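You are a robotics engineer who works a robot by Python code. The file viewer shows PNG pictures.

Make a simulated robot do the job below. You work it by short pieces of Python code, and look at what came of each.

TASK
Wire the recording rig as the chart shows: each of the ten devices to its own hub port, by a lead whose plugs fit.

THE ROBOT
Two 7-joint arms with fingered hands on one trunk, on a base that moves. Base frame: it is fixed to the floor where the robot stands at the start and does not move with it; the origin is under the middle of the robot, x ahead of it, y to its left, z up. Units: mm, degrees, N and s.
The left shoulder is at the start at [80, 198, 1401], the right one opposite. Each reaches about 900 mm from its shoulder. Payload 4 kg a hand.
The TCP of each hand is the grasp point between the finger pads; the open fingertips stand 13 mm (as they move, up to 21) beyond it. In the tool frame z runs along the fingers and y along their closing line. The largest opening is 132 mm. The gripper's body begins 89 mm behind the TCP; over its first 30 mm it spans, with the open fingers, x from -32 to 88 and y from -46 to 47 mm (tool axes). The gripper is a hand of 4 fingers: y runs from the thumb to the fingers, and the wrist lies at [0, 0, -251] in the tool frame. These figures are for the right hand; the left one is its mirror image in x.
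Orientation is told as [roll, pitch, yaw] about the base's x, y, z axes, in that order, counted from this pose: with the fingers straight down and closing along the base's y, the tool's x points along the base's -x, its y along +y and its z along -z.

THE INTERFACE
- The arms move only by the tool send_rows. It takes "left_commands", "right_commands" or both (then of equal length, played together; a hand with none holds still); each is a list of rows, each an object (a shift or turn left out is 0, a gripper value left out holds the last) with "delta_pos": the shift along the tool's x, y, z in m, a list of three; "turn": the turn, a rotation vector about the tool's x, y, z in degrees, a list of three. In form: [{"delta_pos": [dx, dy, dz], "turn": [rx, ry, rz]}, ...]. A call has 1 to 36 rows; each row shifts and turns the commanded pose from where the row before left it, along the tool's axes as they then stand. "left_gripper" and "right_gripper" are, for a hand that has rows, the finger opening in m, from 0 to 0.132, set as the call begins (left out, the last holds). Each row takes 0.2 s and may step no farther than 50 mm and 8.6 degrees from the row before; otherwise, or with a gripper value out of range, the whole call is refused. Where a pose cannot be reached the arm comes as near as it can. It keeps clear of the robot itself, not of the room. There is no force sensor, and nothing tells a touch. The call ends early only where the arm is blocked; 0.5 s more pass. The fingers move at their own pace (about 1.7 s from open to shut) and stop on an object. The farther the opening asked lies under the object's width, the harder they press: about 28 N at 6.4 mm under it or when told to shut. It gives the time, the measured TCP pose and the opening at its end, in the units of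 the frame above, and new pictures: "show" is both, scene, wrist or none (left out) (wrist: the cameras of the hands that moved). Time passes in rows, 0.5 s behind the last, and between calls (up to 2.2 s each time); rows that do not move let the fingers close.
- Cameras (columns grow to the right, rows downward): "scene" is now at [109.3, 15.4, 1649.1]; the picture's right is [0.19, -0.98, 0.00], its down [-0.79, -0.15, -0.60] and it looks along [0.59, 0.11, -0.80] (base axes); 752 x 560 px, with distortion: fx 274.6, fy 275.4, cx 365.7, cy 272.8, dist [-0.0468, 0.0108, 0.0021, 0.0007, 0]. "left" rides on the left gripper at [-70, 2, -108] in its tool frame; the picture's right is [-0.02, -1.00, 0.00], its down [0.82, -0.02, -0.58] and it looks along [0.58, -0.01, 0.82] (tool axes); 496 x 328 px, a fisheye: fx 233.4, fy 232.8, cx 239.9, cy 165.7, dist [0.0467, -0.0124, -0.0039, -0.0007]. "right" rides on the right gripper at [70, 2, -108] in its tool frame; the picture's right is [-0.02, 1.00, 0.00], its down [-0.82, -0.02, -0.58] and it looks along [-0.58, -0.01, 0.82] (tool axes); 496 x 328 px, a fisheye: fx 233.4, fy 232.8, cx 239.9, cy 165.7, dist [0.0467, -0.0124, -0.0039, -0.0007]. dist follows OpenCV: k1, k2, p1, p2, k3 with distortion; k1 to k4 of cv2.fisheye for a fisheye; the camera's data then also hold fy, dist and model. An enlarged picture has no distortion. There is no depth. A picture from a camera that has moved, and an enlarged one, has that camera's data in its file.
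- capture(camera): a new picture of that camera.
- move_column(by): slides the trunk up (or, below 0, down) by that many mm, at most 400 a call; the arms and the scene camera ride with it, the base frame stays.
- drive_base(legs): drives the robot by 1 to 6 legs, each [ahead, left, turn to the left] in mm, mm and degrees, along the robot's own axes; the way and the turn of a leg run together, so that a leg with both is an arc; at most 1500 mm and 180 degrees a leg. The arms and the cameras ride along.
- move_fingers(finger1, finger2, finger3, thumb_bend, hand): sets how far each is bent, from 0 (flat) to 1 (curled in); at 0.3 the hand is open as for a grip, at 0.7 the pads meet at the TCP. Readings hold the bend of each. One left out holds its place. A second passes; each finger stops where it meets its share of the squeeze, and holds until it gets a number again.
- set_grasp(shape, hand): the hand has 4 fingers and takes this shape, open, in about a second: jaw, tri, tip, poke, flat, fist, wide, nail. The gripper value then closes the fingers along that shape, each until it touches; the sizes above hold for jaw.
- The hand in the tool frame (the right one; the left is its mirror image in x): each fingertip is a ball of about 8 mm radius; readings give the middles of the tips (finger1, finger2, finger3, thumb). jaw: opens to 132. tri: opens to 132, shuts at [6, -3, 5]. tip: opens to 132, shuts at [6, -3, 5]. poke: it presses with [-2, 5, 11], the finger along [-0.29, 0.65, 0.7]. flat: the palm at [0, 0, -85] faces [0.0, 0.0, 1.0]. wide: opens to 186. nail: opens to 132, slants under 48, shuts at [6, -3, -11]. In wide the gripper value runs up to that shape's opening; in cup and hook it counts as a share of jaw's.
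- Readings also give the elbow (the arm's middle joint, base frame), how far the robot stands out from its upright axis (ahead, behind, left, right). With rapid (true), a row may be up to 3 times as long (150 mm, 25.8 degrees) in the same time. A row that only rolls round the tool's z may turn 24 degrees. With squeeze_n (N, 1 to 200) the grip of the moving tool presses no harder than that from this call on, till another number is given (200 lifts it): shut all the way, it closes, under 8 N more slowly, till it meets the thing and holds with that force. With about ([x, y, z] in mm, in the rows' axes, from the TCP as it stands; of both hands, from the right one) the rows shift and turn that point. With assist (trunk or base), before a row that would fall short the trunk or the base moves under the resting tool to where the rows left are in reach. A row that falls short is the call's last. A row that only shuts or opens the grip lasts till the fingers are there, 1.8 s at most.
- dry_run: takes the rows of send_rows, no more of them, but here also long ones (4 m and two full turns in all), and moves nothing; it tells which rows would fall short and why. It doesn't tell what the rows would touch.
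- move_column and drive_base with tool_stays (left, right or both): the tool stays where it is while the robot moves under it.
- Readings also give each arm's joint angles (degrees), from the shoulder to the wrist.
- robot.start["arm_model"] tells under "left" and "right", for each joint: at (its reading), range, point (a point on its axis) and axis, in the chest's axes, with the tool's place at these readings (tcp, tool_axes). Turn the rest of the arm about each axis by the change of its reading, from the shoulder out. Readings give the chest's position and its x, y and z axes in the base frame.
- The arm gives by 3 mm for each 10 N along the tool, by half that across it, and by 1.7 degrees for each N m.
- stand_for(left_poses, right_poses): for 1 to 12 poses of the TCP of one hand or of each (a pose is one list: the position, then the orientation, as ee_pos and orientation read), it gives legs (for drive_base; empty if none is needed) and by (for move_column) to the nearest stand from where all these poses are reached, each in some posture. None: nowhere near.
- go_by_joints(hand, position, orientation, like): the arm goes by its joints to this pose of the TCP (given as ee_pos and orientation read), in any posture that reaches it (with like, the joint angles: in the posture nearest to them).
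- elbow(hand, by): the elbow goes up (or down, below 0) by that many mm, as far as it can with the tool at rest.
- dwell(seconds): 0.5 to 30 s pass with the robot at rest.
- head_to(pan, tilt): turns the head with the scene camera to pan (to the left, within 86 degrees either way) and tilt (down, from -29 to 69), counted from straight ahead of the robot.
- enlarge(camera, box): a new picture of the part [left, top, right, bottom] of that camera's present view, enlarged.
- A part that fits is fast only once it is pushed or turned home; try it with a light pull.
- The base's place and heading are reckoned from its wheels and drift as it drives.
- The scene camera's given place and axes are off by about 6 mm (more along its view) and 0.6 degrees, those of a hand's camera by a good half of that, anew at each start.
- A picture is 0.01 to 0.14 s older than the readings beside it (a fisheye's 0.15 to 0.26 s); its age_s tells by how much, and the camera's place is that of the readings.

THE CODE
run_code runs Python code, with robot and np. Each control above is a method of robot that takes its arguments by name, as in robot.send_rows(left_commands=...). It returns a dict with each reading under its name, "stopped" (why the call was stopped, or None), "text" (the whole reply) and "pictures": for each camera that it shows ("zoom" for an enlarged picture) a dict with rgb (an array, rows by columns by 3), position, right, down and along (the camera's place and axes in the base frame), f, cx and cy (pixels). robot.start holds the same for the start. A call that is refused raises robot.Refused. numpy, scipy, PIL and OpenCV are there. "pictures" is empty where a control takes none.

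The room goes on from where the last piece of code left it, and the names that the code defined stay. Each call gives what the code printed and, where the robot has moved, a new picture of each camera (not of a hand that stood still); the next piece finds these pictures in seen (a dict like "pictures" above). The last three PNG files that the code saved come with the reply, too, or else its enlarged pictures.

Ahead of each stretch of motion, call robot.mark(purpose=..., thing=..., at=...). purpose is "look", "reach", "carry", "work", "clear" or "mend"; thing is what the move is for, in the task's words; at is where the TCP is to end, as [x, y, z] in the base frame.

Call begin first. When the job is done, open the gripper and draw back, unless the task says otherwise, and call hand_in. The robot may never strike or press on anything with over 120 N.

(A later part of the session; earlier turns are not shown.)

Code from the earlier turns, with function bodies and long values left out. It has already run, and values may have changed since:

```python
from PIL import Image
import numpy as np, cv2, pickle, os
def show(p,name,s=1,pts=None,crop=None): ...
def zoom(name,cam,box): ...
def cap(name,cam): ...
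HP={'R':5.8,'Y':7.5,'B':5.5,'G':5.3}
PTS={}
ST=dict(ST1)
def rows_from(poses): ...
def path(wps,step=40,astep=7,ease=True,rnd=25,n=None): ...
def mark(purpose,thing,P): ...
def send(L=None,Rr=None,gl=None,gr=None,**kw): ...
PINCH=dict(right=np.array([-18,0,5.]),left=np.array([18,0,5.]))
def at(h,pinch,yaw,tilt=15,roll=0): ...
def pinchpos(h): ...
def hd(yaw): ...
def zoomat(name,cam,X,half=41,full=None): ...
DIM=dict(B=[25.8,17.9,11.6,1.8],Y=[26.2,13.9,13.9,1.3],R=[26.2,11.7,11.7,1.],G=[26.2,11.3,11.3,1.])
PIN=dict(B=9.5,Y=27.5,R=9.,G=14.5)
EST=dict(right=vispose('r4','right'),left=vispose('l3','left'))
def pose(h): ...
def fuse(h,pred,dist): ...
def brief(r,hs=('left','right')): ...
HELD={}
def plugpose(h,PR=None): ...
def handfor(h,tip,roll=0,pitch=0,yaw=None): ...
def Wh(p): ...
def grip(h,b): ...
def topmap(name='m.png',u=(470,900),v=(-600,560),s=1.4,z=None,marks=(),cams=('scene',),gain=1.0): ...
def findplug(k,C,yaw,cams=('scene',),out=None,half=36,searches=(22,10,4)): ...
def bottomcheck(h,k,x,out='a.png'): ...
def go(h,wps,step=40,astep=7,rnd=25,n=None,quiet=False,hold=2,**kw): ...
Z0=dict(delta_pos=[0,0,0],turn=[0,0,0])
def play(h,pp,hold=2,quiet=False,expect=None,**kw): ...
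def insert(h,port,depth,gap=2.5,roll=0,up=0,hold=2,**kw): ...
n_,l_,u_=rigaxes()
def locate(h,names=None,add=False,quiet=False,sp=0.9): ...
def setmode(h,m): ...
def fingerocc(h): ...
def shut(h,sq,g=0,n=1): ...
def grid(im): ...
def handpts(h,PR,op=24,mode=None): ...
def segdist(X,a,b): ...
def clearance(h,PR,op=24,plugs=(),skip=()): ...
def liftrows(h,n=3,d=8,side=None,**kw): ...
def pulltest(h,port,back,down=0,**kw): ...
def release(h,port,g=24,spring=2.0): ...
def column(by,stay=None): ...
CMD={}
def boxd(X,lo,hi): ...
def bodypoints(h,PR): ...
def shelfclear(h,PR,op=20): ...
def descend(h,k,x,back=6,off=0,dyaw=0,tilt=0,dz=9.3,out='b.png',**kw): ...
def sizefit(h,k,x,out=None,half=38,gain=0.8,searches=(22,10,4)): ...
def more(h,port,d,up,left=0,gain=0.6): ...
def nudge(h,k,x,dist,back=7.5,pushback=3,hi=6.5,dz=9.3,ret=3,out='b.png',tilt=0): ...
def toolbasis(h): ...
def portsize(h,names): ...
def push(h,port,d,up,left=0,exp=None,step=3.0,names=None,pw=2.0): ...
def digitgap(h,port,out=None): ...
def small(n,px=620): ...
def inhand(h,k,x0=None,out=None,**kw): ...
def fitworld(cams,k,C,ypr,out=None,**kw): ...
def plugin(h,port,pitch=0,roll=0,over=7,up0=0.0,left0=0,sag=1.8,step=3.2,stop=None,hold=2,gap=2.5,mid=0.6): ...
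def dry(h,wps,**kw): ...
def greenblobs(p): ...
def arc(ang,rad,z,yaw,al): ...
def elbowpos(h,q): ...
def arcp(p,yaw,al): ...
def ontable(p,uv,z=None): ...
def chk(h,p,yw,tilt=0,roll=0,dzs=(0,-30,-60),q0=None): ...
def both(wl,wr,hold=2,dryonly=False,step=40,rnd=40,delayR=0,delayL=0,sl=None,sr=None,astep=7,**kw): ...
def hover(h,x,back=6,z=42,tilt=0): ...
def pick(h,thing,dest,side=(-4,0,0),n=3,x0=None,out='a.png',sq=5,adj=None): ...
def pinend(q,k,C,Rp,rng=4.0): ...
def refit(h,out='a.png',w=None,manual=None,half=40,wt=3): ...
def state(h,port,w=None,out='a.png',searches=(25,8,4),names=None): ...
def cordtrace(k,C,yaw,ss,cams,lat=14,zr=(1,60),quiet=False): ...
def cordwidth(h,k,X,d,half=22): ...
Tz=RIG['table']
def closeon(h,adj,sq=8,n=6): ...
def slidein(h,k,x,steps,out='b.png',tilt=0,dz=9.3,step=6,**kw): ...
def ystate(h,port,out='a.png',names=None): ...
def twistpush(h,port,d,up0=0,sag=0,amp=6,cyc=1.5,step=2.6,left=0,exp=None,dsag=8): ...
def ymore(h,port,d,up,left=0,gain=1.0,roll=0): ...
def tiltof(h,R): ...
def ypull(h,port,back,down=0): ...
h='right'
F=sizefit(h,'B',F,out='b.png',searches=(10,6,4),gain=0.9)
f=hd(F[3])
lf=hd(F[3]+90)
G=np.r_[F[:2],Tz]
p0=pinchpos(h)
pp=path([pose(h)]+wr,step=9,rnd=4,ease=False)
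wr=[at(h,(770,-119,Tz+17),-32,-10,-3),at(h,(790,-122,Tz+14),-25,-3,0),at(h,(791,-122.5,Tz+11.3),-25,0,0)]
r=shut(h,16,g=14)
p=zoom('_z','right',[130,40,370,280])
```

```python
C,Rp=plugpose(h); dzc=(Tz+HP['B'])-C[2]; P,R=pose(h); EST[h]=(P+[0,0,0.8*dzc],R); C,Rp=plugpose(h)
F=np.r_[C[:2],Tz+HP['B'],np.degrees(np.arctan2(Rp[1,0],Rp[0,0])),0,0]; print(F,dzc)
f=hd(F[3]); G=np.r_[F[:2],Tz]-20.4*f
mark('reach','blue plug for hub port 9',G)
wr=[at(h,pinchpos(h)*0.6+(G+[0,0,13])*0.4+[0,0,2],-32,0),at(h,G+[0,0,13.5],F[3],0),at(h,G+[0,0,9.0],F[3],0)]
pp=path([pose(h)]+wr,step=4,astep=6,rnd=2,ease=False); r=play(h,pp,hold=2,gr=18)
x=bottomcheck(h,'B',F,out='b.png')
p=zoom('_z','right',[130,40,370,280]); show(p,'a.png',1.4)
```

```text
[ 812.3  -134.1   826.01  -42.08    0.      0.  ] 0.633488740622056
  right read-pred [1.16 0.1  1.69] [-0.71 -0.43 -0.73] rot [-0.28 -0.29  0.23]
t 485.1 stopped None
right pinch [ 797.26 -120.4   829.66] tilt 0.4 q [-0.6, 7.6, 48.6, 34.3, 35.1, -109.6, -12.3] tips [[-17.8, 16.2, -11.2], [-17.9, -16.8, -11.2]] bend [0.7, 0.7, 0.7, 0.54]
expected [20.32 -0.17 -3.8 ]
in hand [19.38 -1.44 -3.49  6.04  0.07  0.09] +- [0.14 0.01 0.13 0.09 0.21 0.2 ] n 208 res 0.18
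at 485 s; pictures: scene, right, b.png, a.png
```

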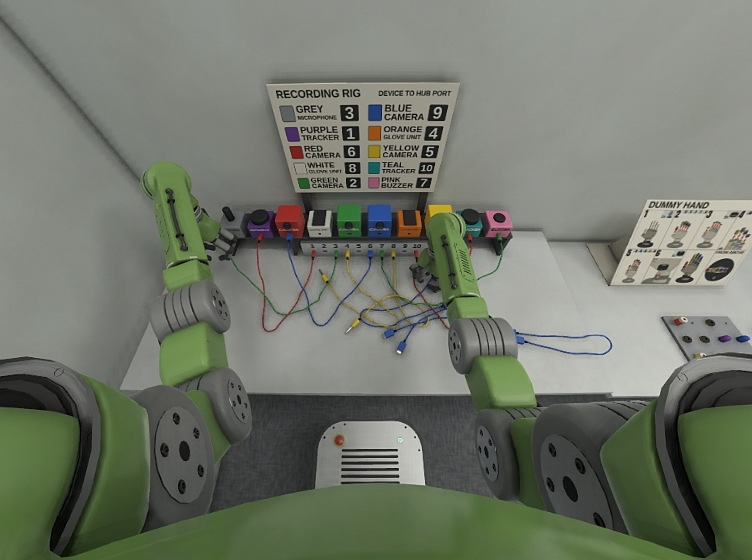

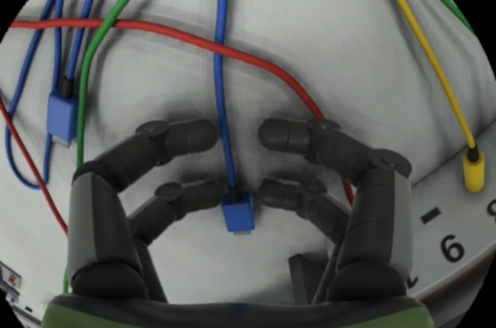

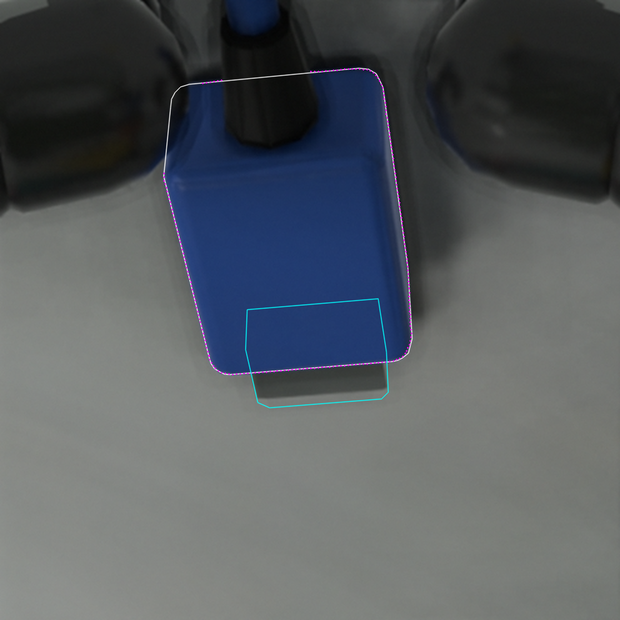

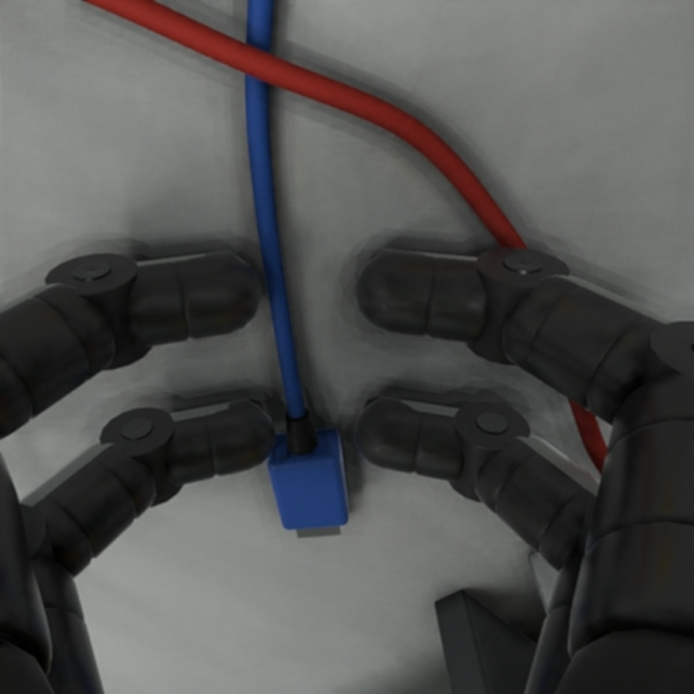

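```python
f=hd(F[3]); lf=hd(F[3]+90)
x=pick(h,'blue plug for hub port 9',PTS['h9']-[50,0,0],side=(-3,3,0),adj=-1.3*f-1.2*lf,x0=np.array([22,0,-3.7,0,-5,0.]))
p=zoom('_z','right',[160,90,320,250]); show(p,'b.png',1.4)
```

```text
w 0.0 [[17.5, 6.5, -8.6], [-17.9, 6.6, -11.6], [-18.3, -9.6, -11.3], [18.8, -6.8, -9.3]]
  right read-pred [-0.68 -0.19 -0.04] [-1.65 -0.46 -1.61] rot [-0.09 -0.06  0.01]
t 488.1 w 0.0 [[17.7, 4.9, -9.5], [-18.1, 7.1, -11.1], [-17.6, -9.0, -10.9], [18.4, -8.6, -10.2]]
in hand [22.22 -1.07 -5.1  -0.1  -1.89 -1.11] +- [0.26 0.02 0.13 0.12 1.16 0.26] n 142 res 0.13
at 488 s; pictures: scene, right, a.png, b.png
```

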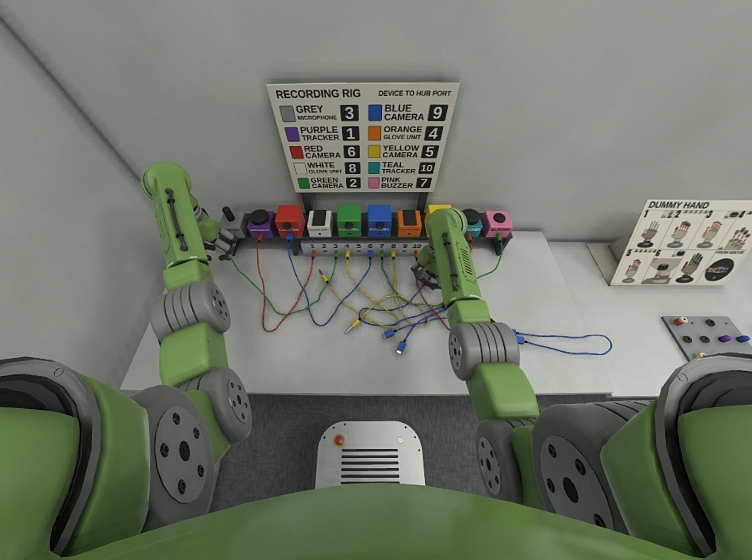

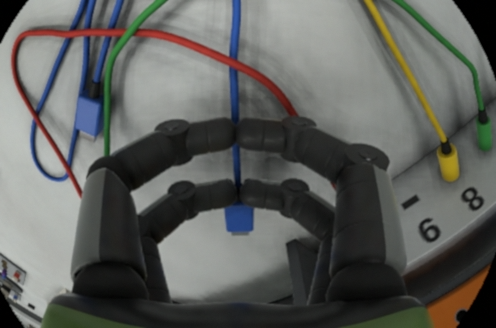

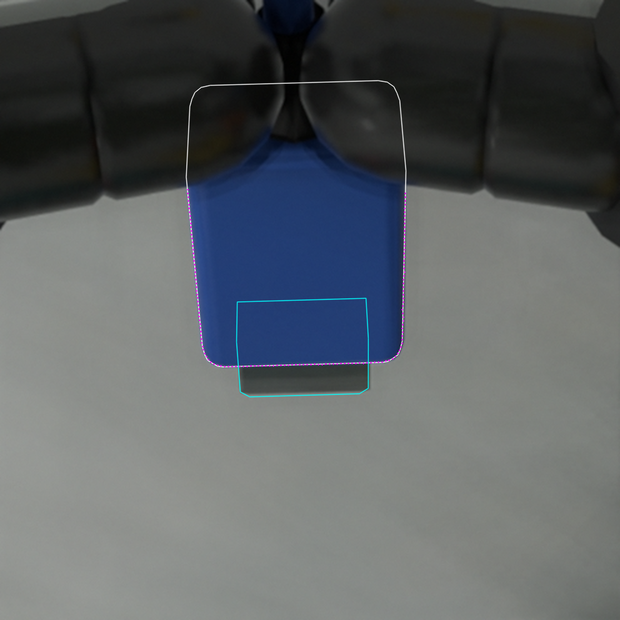

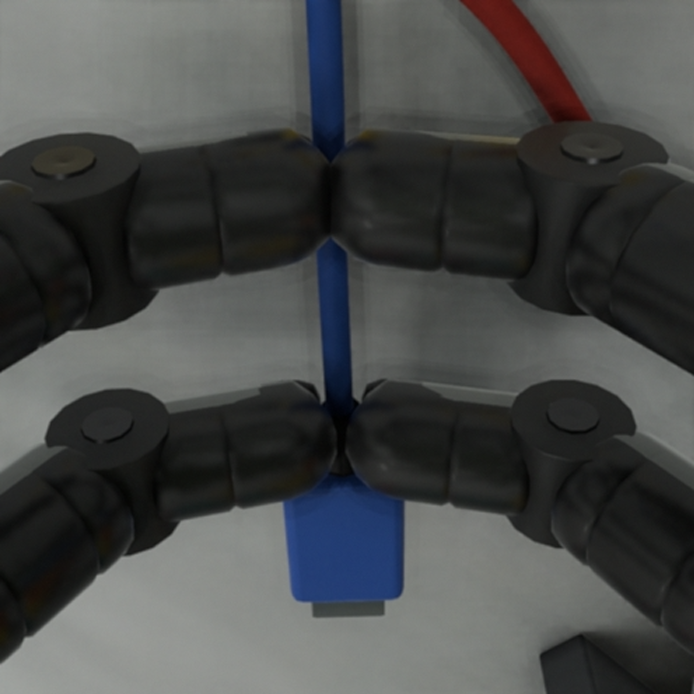

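```python
pre=handfor(h,PTS['h9']-8*n_,0,0); print(tiltof(h,pre[1])); clearance(h,handfor(h,PTS['h9']+9.5*n_,0,0),op=2)
wr=[at(h,(792,-100,872),-28,1),at(h,(803,-48,872),-4,2),handfor(h,PTS['h9']-20*n_+4*u_,0,0),pre]
r=go(h,wr,step=22,rnd=14,hold=3); e=state(h,'h9')
topmap('m.png',u=(480,860),v=(-300,260),s=2.2)
```

```text
(np.float64(1.8876048294197725), np.float64(-0.6322685903703217), np.float64(1.1032616844310534))
clearance {'face': 24.0, 'table': 24.6, 'h10': 4.2, 'h8': 3.5}
  right read-pred [ 0.61 -1.31 -0.06] [-0.75 -1.35  0.49] rot [ 0.46 -0.01 -0.24]
t 490.6 stopped None
right pinch [830.11 -35.61 854.76] tilt 2.5 q [-7.9, 15.4, 43.3, 34.1, 37.1, -110.4, -45.6] tips [[-18.1, 7.1, -11.1], [-17.6, -9.0, -10.9]] bend [0.75, 0.75, 0.74, 0.85]
in hand [21.56 -1.2  -2.2  -0.1   4.49 -1.37] +- [0.2  0.02 0.11 0.1  1.03 0.26] n 161 res 0.12
locate ['h2', 'h5'] corr [-0.32 -0.06  0.1   0.04 -0.   -0.  ] +- [0.46 0.4  0.36] max res 0.4
tip-port (in,left,up) [-9.25 -1.39  5.57] yaw -0.4 pitch 6.4 roll 0.2
pinch [829.78 -35.68 854.86] tips [[18.5, 5.8, -10.4], [-18.1, 7.1, -11.1], [-17.6, -9.0, -10.9], [18.5, -7.1, -10.4]]
at 491 s; pictures: scene, right, a.png, m.png
```

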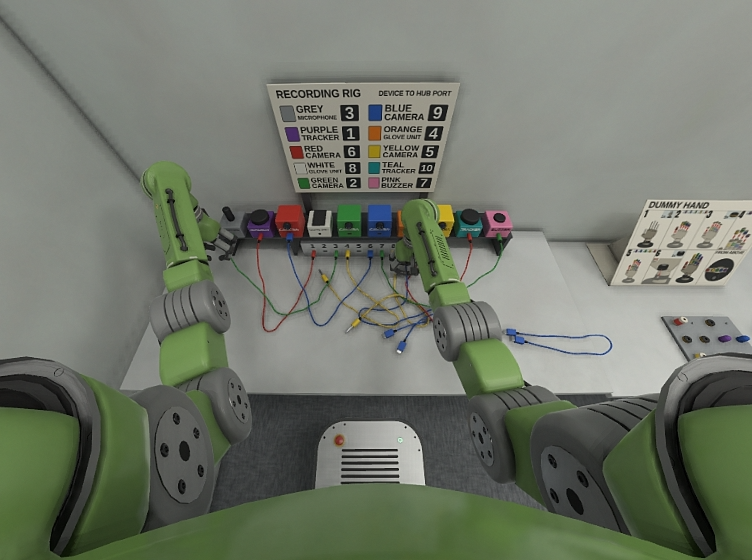

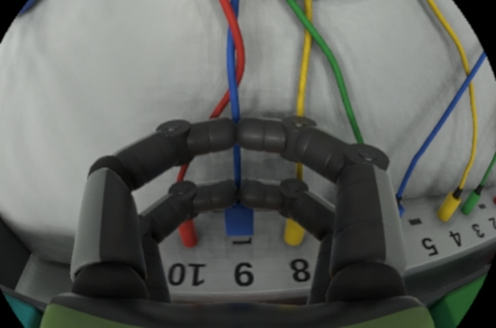

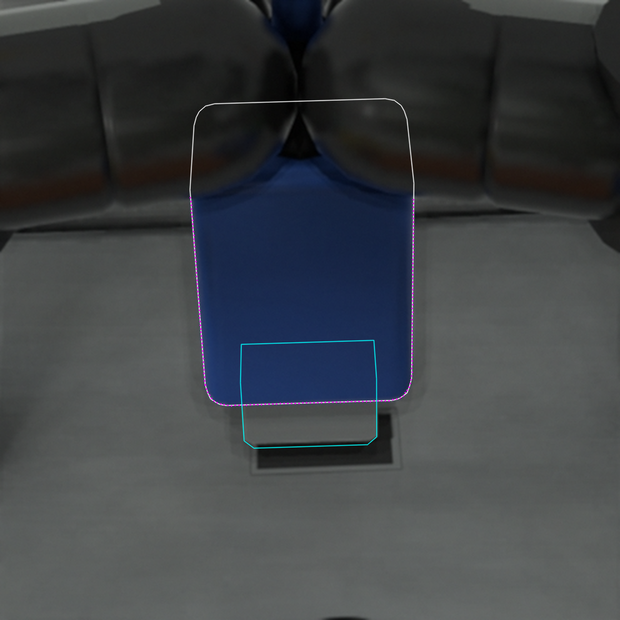

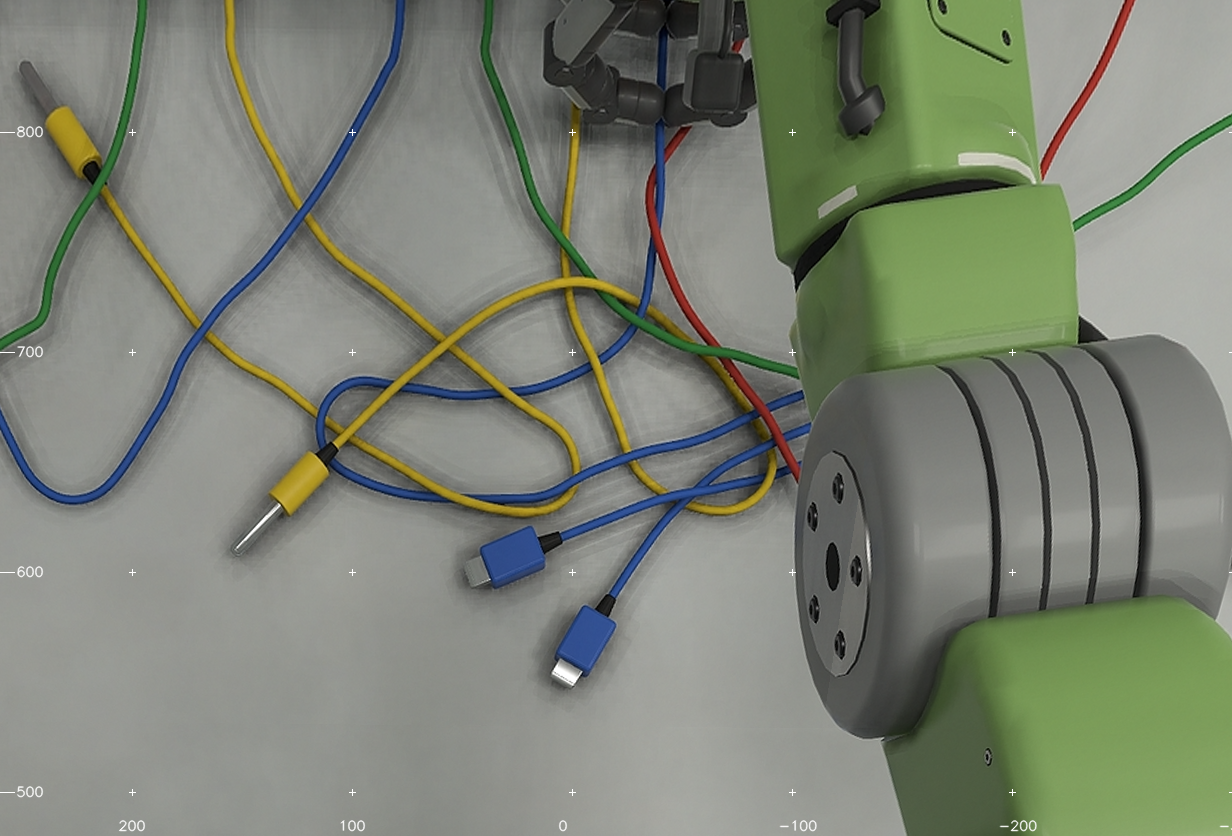

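```python
HELD[h]=('B',np.array([21.5,-1.2,-2.3,-0.1,3.6,-1.3]))
clearance(h,handfor(h,PTS['h9']+9.5*n_,0,0.5),op=1)
r=plugin(h,'h9',pitch=0.5,stop=2.5,step=2.5,up0=0.2,gap=3,mid=0.3); e=state(h,'h9'); print('cmd-actual',CMD[h][0]-pose(h)[0])
p=zoomat('_z','right',PTS['h9']-4*n_,26,Wh(cap('_fright','right'))); im=np.clip(p['rgb']*1.6,0,255).astype(np.uint8); Image.fromarray(cv2.resize(im,None,fx=1.4,fy=1.4)).save('b.png')
```

```text
clearance {'face': 15.7, 'table': 24.6, 'h10': 2.7, 'h8': 1.8}
  right read-pred [ 0.94  0.74 -0.64] [ 0.23  0.92 -2.59] rot [-0.42  0.15 -0.01]
t 492.7 stopped None
right pinch [841.96 -34.28 853.  ] tilt 3.4 q [-7.9, 27.3, 35.5, 25.3, 37.4, -111.0, -45.7] tips [[-18.1, 7.1, -11.1], [-17.6, -9.0, -10.9]] bend [0.75, 0.75, 0.74, 0.84]
chest [0.0027, 0.0014, 1.0]
in hand [21.19 -1.18 -1.97 -0.51  4.92 -1.29] +- [0.19 0.02 0.11 0.1  1.04 0.27] n 159 res 0.13
locate ['h2', 'h5'] corr [-0.49  0.31 -0.06  0.03 -0.   -0.01] +- [0.43 0.42 0.38] max res 0.3
tip-port (in,left,up) [1.97 0.54 0.15] yaw -0.4 pitch 1.7 roll -0.4
pinch [841.47 -33.99 852.93] tips [[18.5, 5.8, -10.4], [-18.1, 7.1, -11.1], [-17.6, -9.0, -10.9], [18.5, -7.1, -10.4]]
cmd-actual [ 0.24 -0.67  0.77]
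at 493 s; pictures: scene, right, a.png, b.png
```

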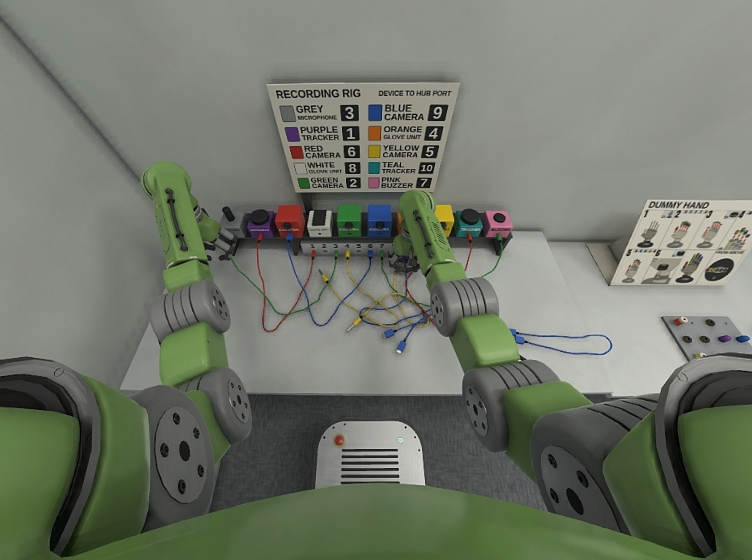

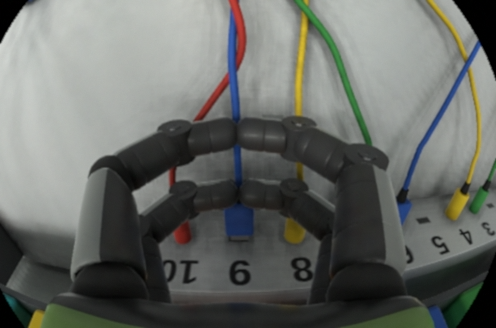

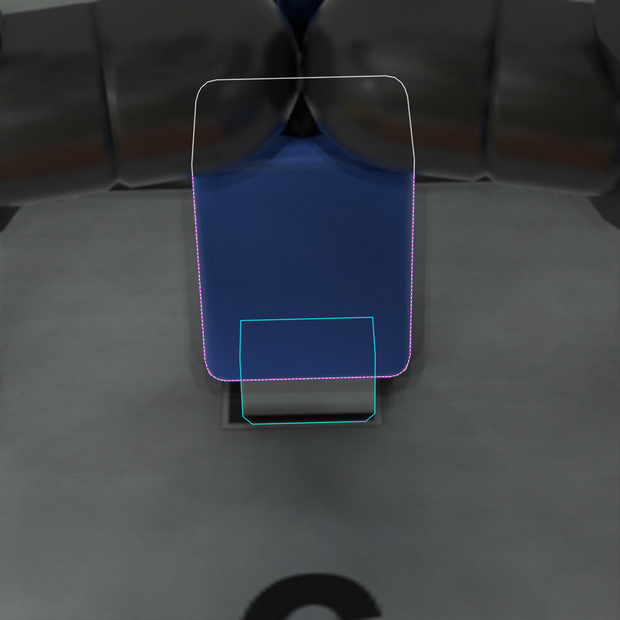

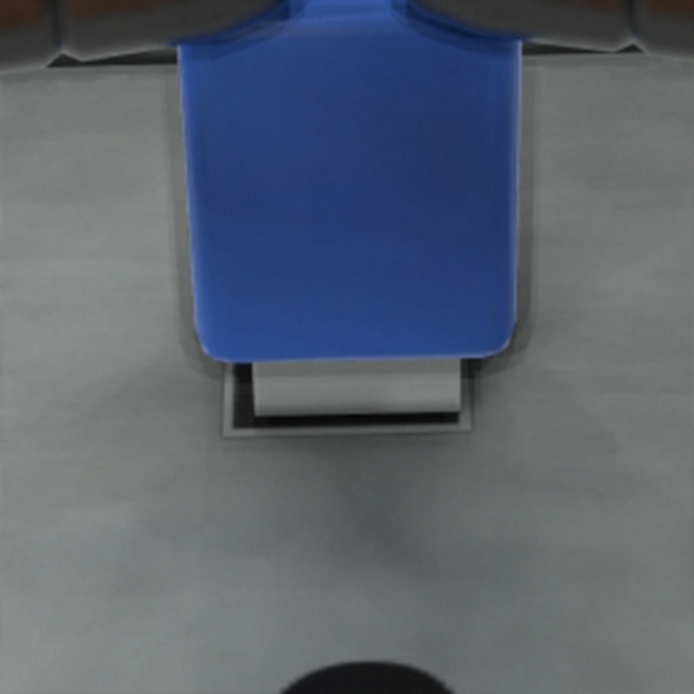

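```python
mark('work','lead plug into hub port 9',pose(h)[0]+8*n_)
P,R=pose(h); pp=[(P+d*n_+u*u_+l*l_,R) for d,u,l in[(0,0,0),(2,0.2,-0.5),(5,0.5,-0.6),(8.5,1.0,-0.6),(12,1.7,-0.6),(15,2.4,-0.6)]]
r=play(h,pp,hold=2,expect=(P+8.3*n_-0.5*l_,R),quiet=True); CMD[h]=(CMD[h][0]+pp[-1][0]-P,CMD[h][1]); print(ST['chest axes'][2])
e=state(h,'h9'); print('cmd-actual',CMD[h][0]-pose(h)[0],tiltof(h,pose(h)[1])); g0=digitgap(h,'h9')
```

```text
right read-pred [ 0.31 -0.97  0.53] [ 0.45 -1.37 -0.53] rot [-0.17  0.34  0.18]
[0.0001, 0.0011, 1.0]
in hand [20.45 -0.78 -1.9  -0.24  4.84 -1.71] +- [0.19 0.02 0.12 0.11 1.05 0.27] n 157 res 0.13
locate ['h5'] corr [-0.    0.37  0.54  0.01 -0.    0.  ] +- [0.54 0.66 0.49] max res 0.1
tip-port (in,left,up) [9.74 0.62 0.42] yaw 0.0 pitch 1.3 roll -1.0
pinch [849.99 -34.64 853.36] tips [[18.2, 4.9, -10.6], [-18.1, 7.1, -11.1], [-17.6, -7.1, -10.5], [18.5, -7.1, -10.4]]
cmd-actual [ 6.78 -0.71  2.63] (np.float64(-3.578071797086918), np.float64(-0.38182490072660213), np.float64(0.7489904217033811))
edge 5.15 print 18.70 gap 13.55
at 494 s; pictures: scene, right, a.png
```

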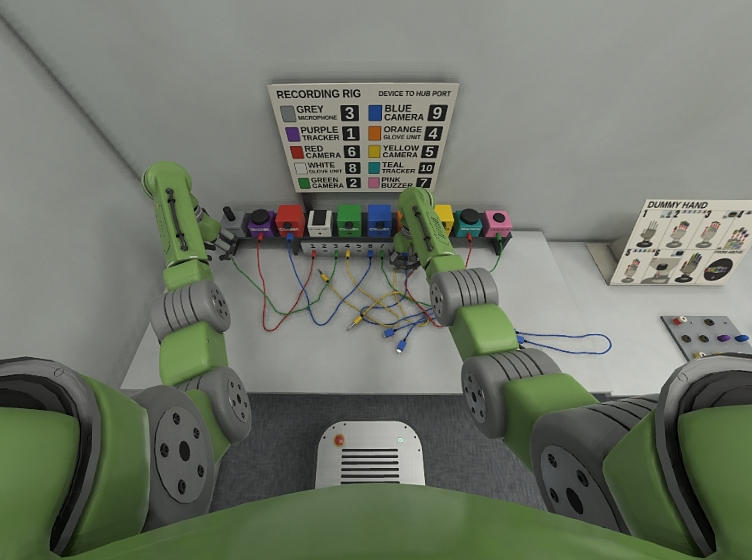

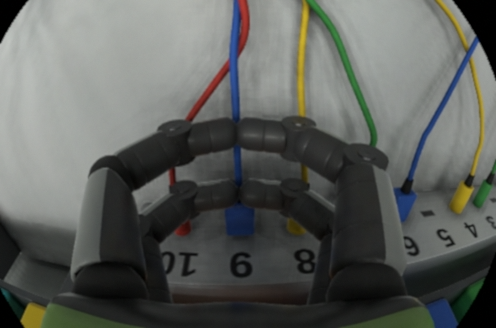

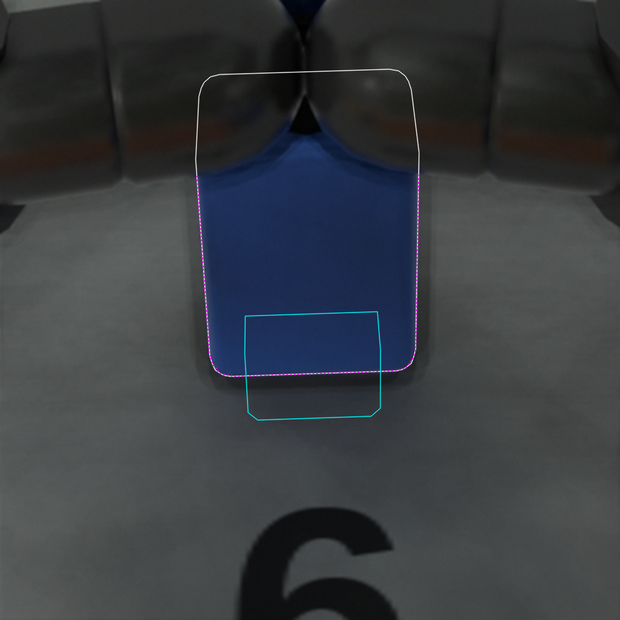

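```python
e=more(h,'h9',2.2,0.7,gain=0.6); g1=digitgap(h,'h9')
```

```text
right read-pred [ 1.17 -0.32  0.88] [0.62 0.45 0.2 ] rot [-0.07  0.06  0.03]
chest [-0.0011, 0.0007, 1.0]
in hand [19.86 -0.74 -2.24 -0.32  4.99 -1.63] +- [0.19 0.02 0.12 0.11 1.11 0.27] n 154 res 0.13
locate ['h5'] corr [-0.14  0.09 -0.02 -0.    0.    0.  ] +- [0.52 0.64 0.48] max res 0.0
tip-port (in,left,up) [9.99 0.8  0.53] yaw -0.0 pitch 1.3 roll -1.0
pinch [850.85 -34.5  853.77] tips [[18.0, 6.2, -8.6], [-18.1, 7.1, -11.1], [-18.1, -8.6, -10.8], [19.1, -6.6, -9.2]]
cmd-actual [ 8.13 -0.85  2.9 ]
edge 4.85 print 18.35 gap 13.50
at 496 s; pictures: scene, a.png
```

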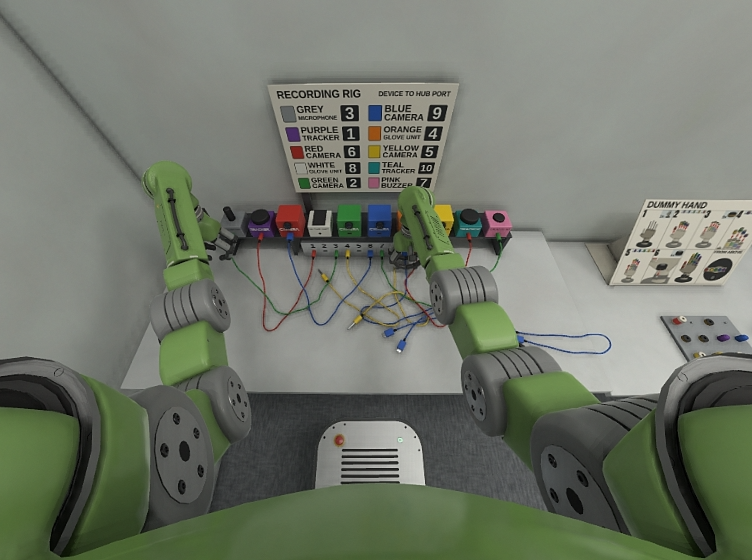

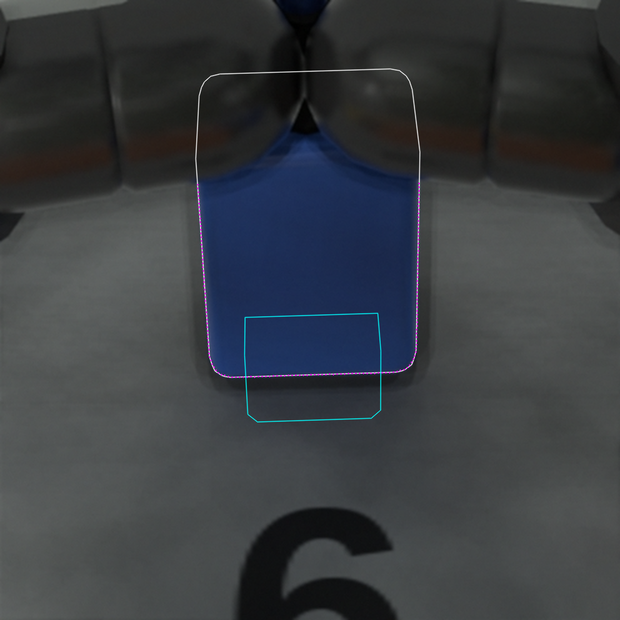

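```python
e=pulltest(h,'h9',back=11.8,down=3.0); g2=digitgap(h,'h9'); print(CMD[h][0]-11.8*n_-3*u_-pose(h)[0])
topmap('m.png',u=(480,900),v=(-300,330),s=2.2)
```

```text
right read-pred [-0.36  1.39  0.07] [-0.53  0.48 -1.04] rot [ 0.28 -0.52 -0.27]
chest [0.0033, 0.0013, 1.0]
in hand [20.43 -1.42 -2.96 -0.47  2.73 -2.14] +- [0.21 0.02 0.12 0.11 1.13 0.26] n 150 res 0.13
locate ['h5'] corr [-0.2   0.6   0.62  0.01 -0.    0.01] +- [0.55 0.67 0.5 ] max res 0.1
tip-port (in,left,up) [ 9.75  0.77 -0.17] yaw -0.4 pitch -0.4 roll -1.2
pinch [850.06 -33.63 854.34] tips [[18.0, 6.2, -8.6], [-18.1, 7.1, -11.1], [-18.1, -8.6, -10.8], [19.1, -6.6, -9.2]]
edge 5.00 print 18.15 gap 13.15
[-2.98 -1.72 -0.5 ]
at 497 s; pictures: scene, a.png, m.png
```

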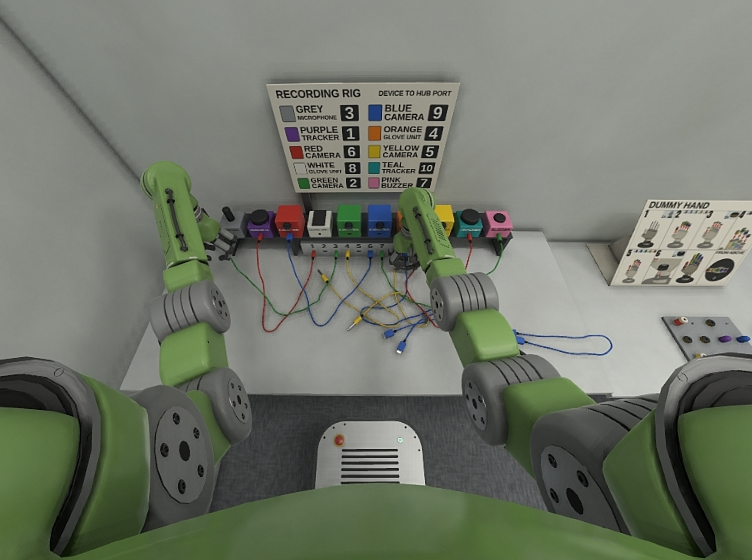

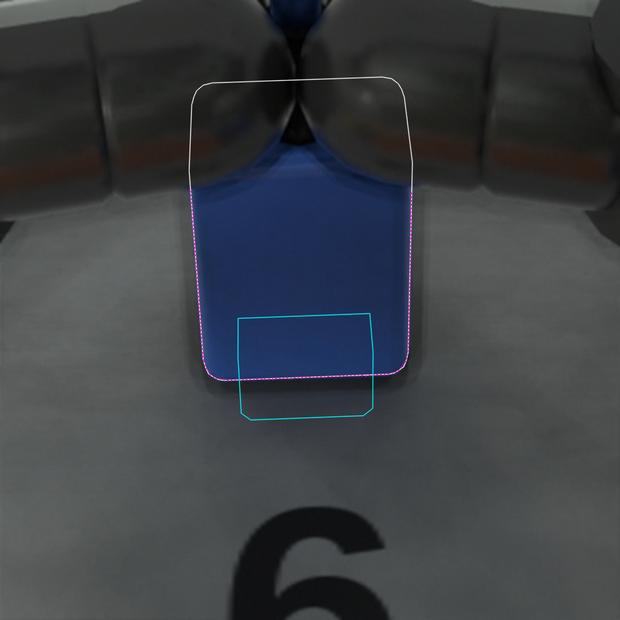

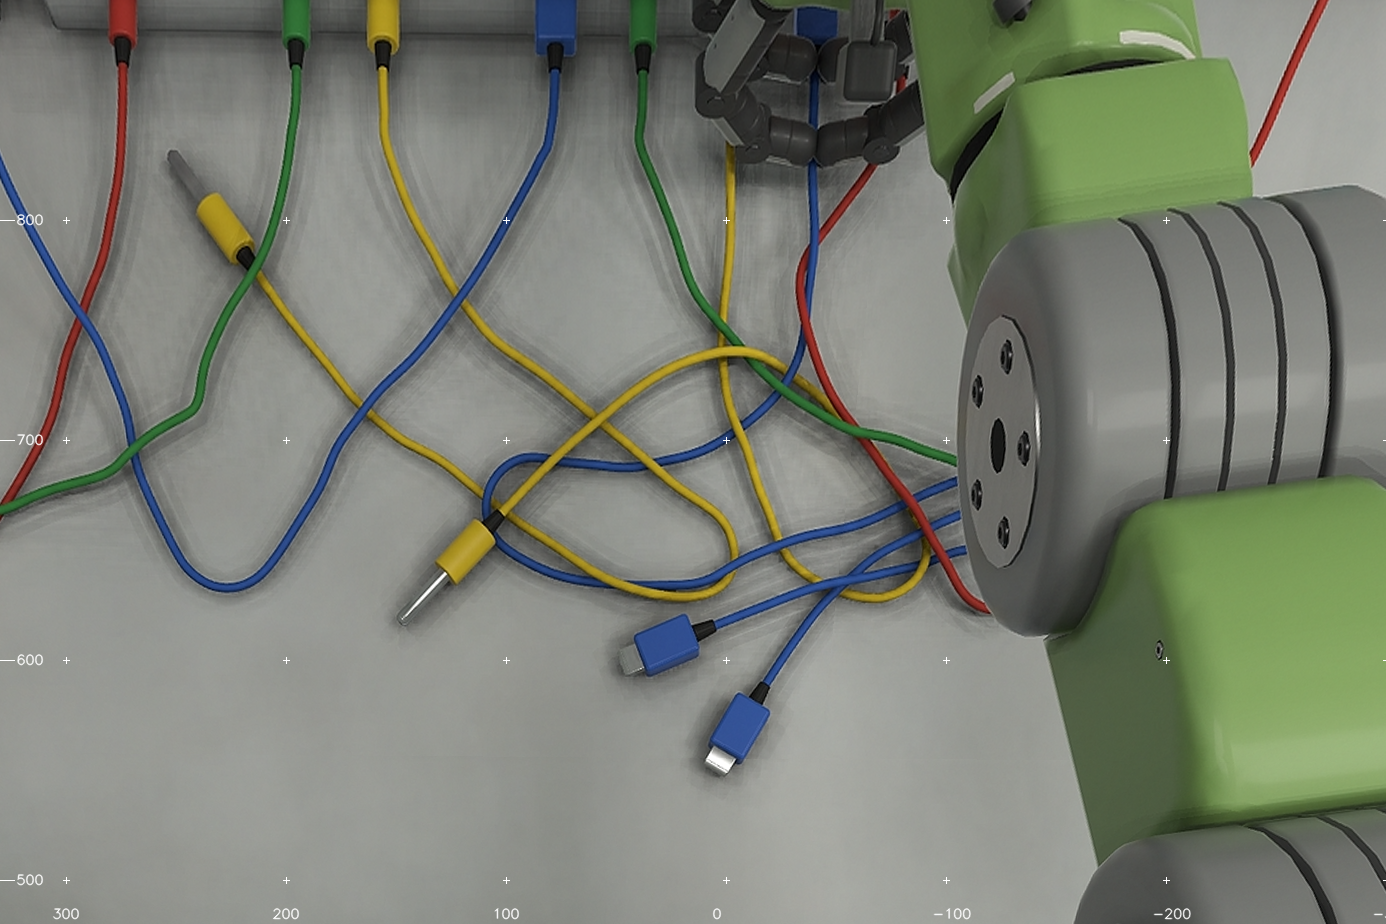

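```python
p0=release(h,'h9',g=9)
N=np.array([700,-138,826,-70,0,0.]); G=N[:3]-8*hd(N[3]); G[2]=Tz+55
wr=[at(h,p0+[-12,0,10],-1,-2),at(h,p0+[-35,-3,35],-5,-2),at(h,(735,-110,900),-50,-6),at(h,G,N[3],-10)]
pp=dry(h,wr,step=30,rnd=14)
mark('reach','blue plug for the blue camera',wr[-1][0])
pp=path([pose(h)]+wr,28,7,rnd=14); rows=rows_from(pp)
r=send(Rr=rows[:3]); r=send(Rr=rows[3:]+[Z0]*2,gr=24); fuse(h,pp[-1],200); brief(r,[h])
p=zoom('_z','right',[120,20,380,280]); show(p,'a.png',1.6)
topmap('m.png',u=(600,800),v=(-260,-20),s=4,cams=('right',),z=Tz+5,gain=1.2)
```

```text
t 498.1 w 9.4 [[18.2, 12.7, -11.2], [-17.6, 12.0, -11.5], [-17.6, -13.5, -10.0], [18.6, -12.5, -11.2]]
13 rows
every row is in reach
right fingertips at the last pose, as now bent (base frame): [[704.0, 41.0, 881.0], [721.0, 10.0, 874.0], [700.0, -3.0, 874.0], [681.0, 28.0, 881.0]]
  right read-pred [ 1.25 -2.42 -0.11] [-0.31 -1.08 -1.57] rot [ 0.22  0.1  -0.07]
t 501.5 stopped None
right pinch [ 697.62 -131.87  874.58] tilt 10.2 q [6.0, -19.4, 78.2, 37.1, 52.9, -124.5, 18.8] tips [[-17.1, 19.9, -10.2], [-18.5, -20.5, -11.1]] bend [0.68, 0.68, 0.68, 0.52]
at 502 s; pictures: scene, right, a.png, m.png
```

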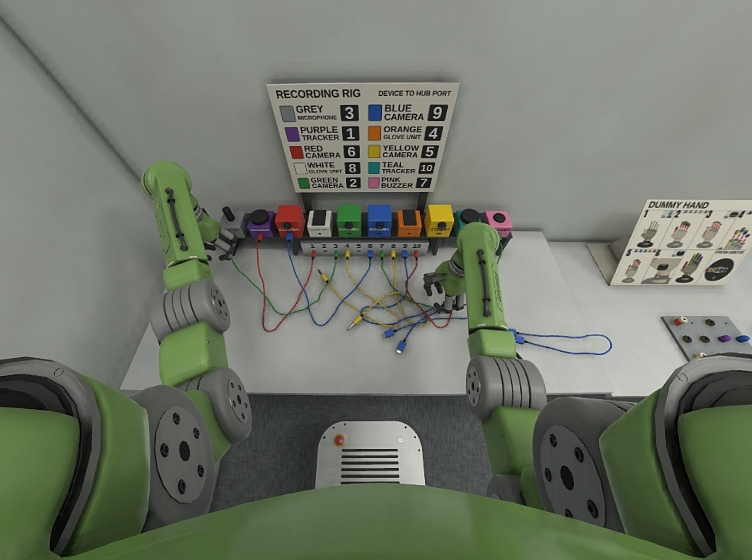

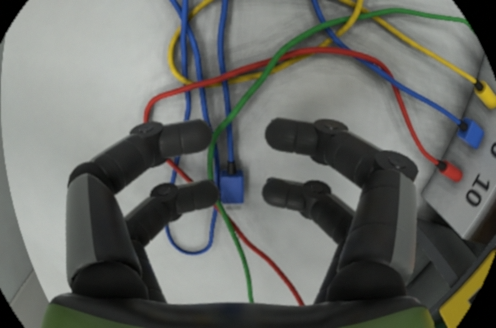

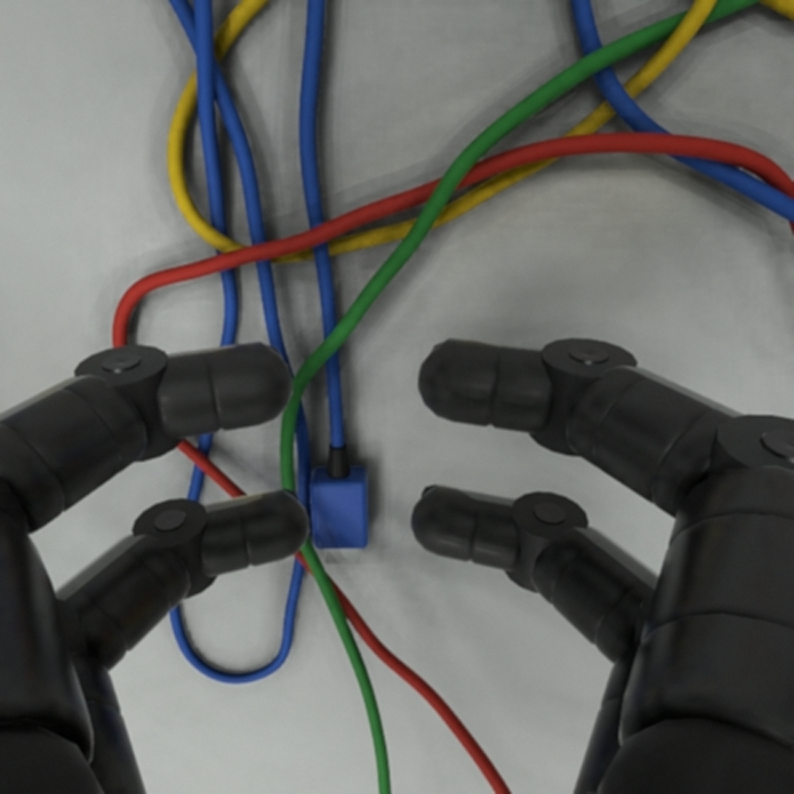

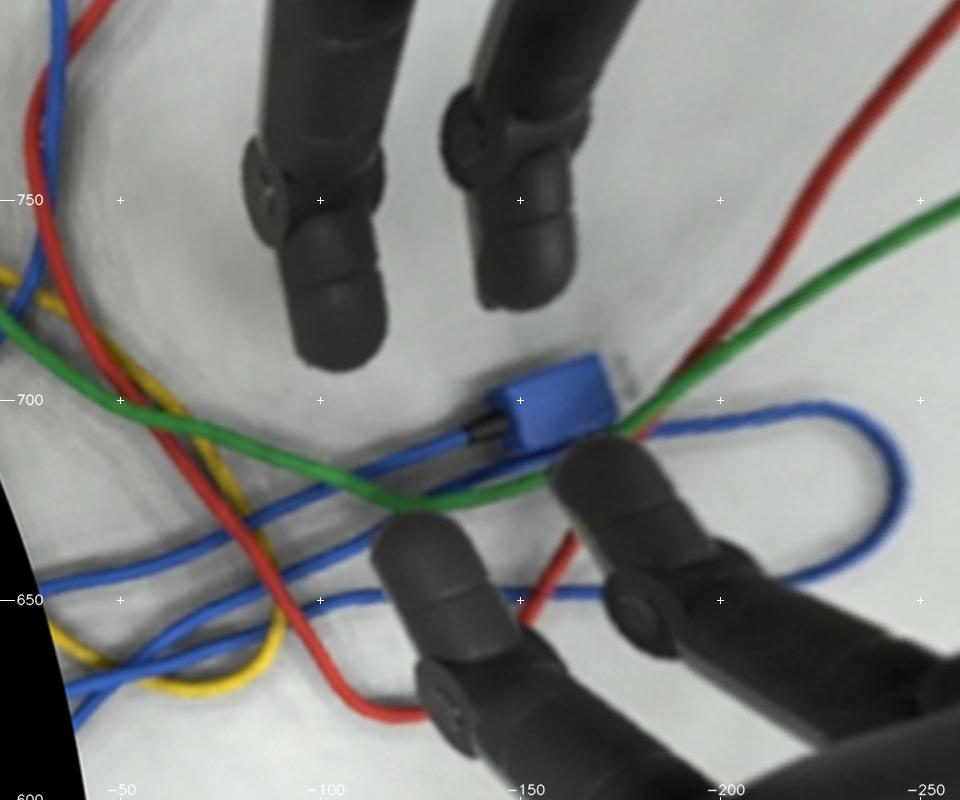

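```python
topmap('m.png',u=(470,900),v=(-620,400),s=1.4)
topmap('a.png',u=(620,820),v=(-260,-40),s=4,cams=('right',))
p=cap('r','right'); show(p,'b.png',s=2)
print(pinchpos('right'),tiltof('right',pose('right')[1]))
print(DIM,PIN,HP,PINCH)
```

```text
[ 697.62 -131.87  874.58] (np.float64(-10.241228838303693), np.float64(-70.07264012965854), np.float64(-0.01464094082450107))
{'B': [25.8, 17.9, 11.6, 1.8], 'Y': [26.2, 13.9, 13.9, 1.3], 'R': [26.35, 11.87, 11.87, 1.1], 'G': [26.35, 11.87, 11.87, 1.1]} {'B': 9.5, 'Y': 27.5, 'R': 8.3, 'G': 13.0} {'R': 5.9, 'Y': 6.95, 'B': 5.7, 'G': 5.93} {'right': array([-18. ,   0. , -11.3]), 'left': array([ 18. ,   0. , -11.3])}
at 502 s; pictures: m.png, a.png, b.png
```

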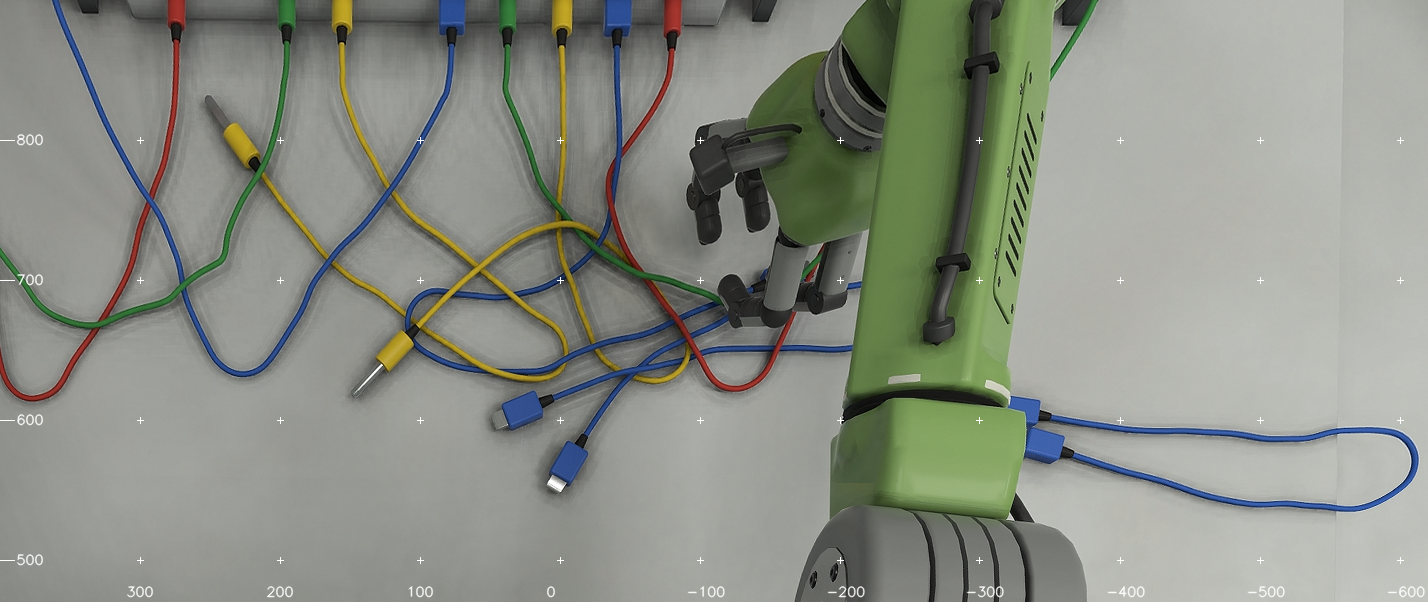

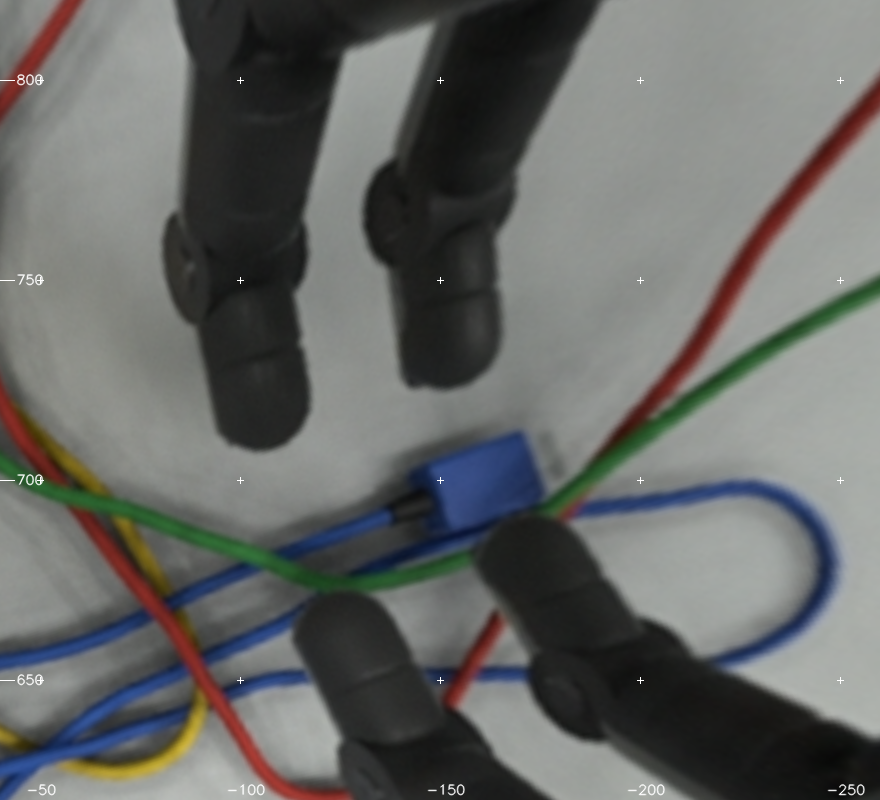

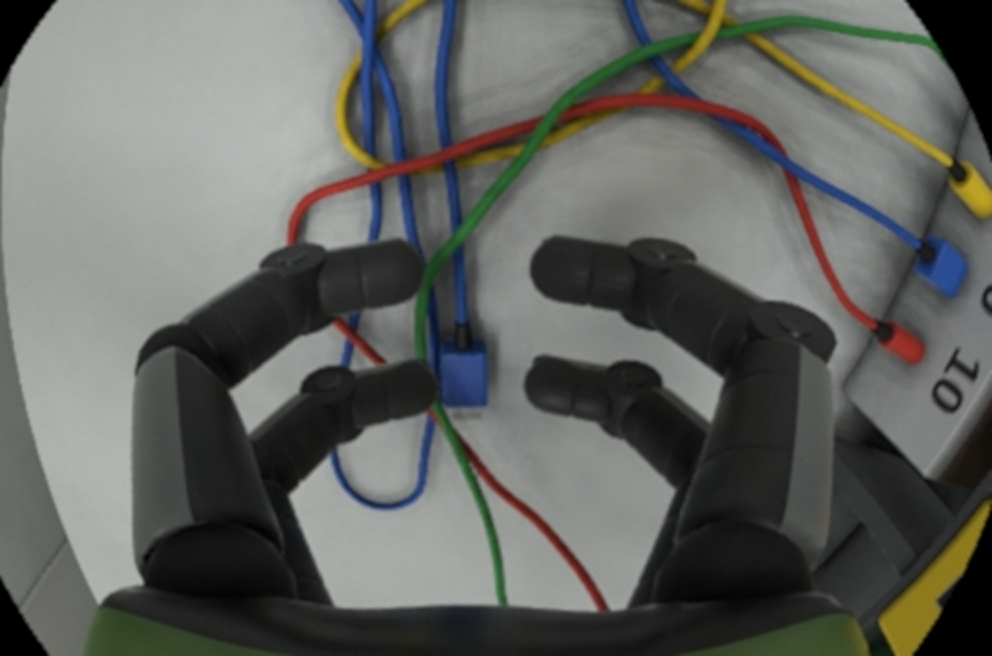

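```python
xN=findplug('B',np.array([699,-158,0.]),-70,cams=('right',),out='a.png'); print(xN)
xN=sizefit('right','B',xN,out='b.png'); print(xN)
```

```text
plug [ 699.28 -157.34  826.01  -70.47    0.     -0.  ] n [202] res 0.33
[ 699.28 -157.34  826.01  -70.47    0.     -0.  ]
plug [ 699.21 -156.85  826.92  -70.38    0.     -0.  ] n [190] res 0.17
height corr -0.73
plug [ 699.24 -156.96  826.01  -70.4     0.     -0.  ] n [190] res 0.18
[ 699.24 -156.96  826.01  -70.4     0.     -0.  ]
at 502 s; pictures: a.png, b.png
```

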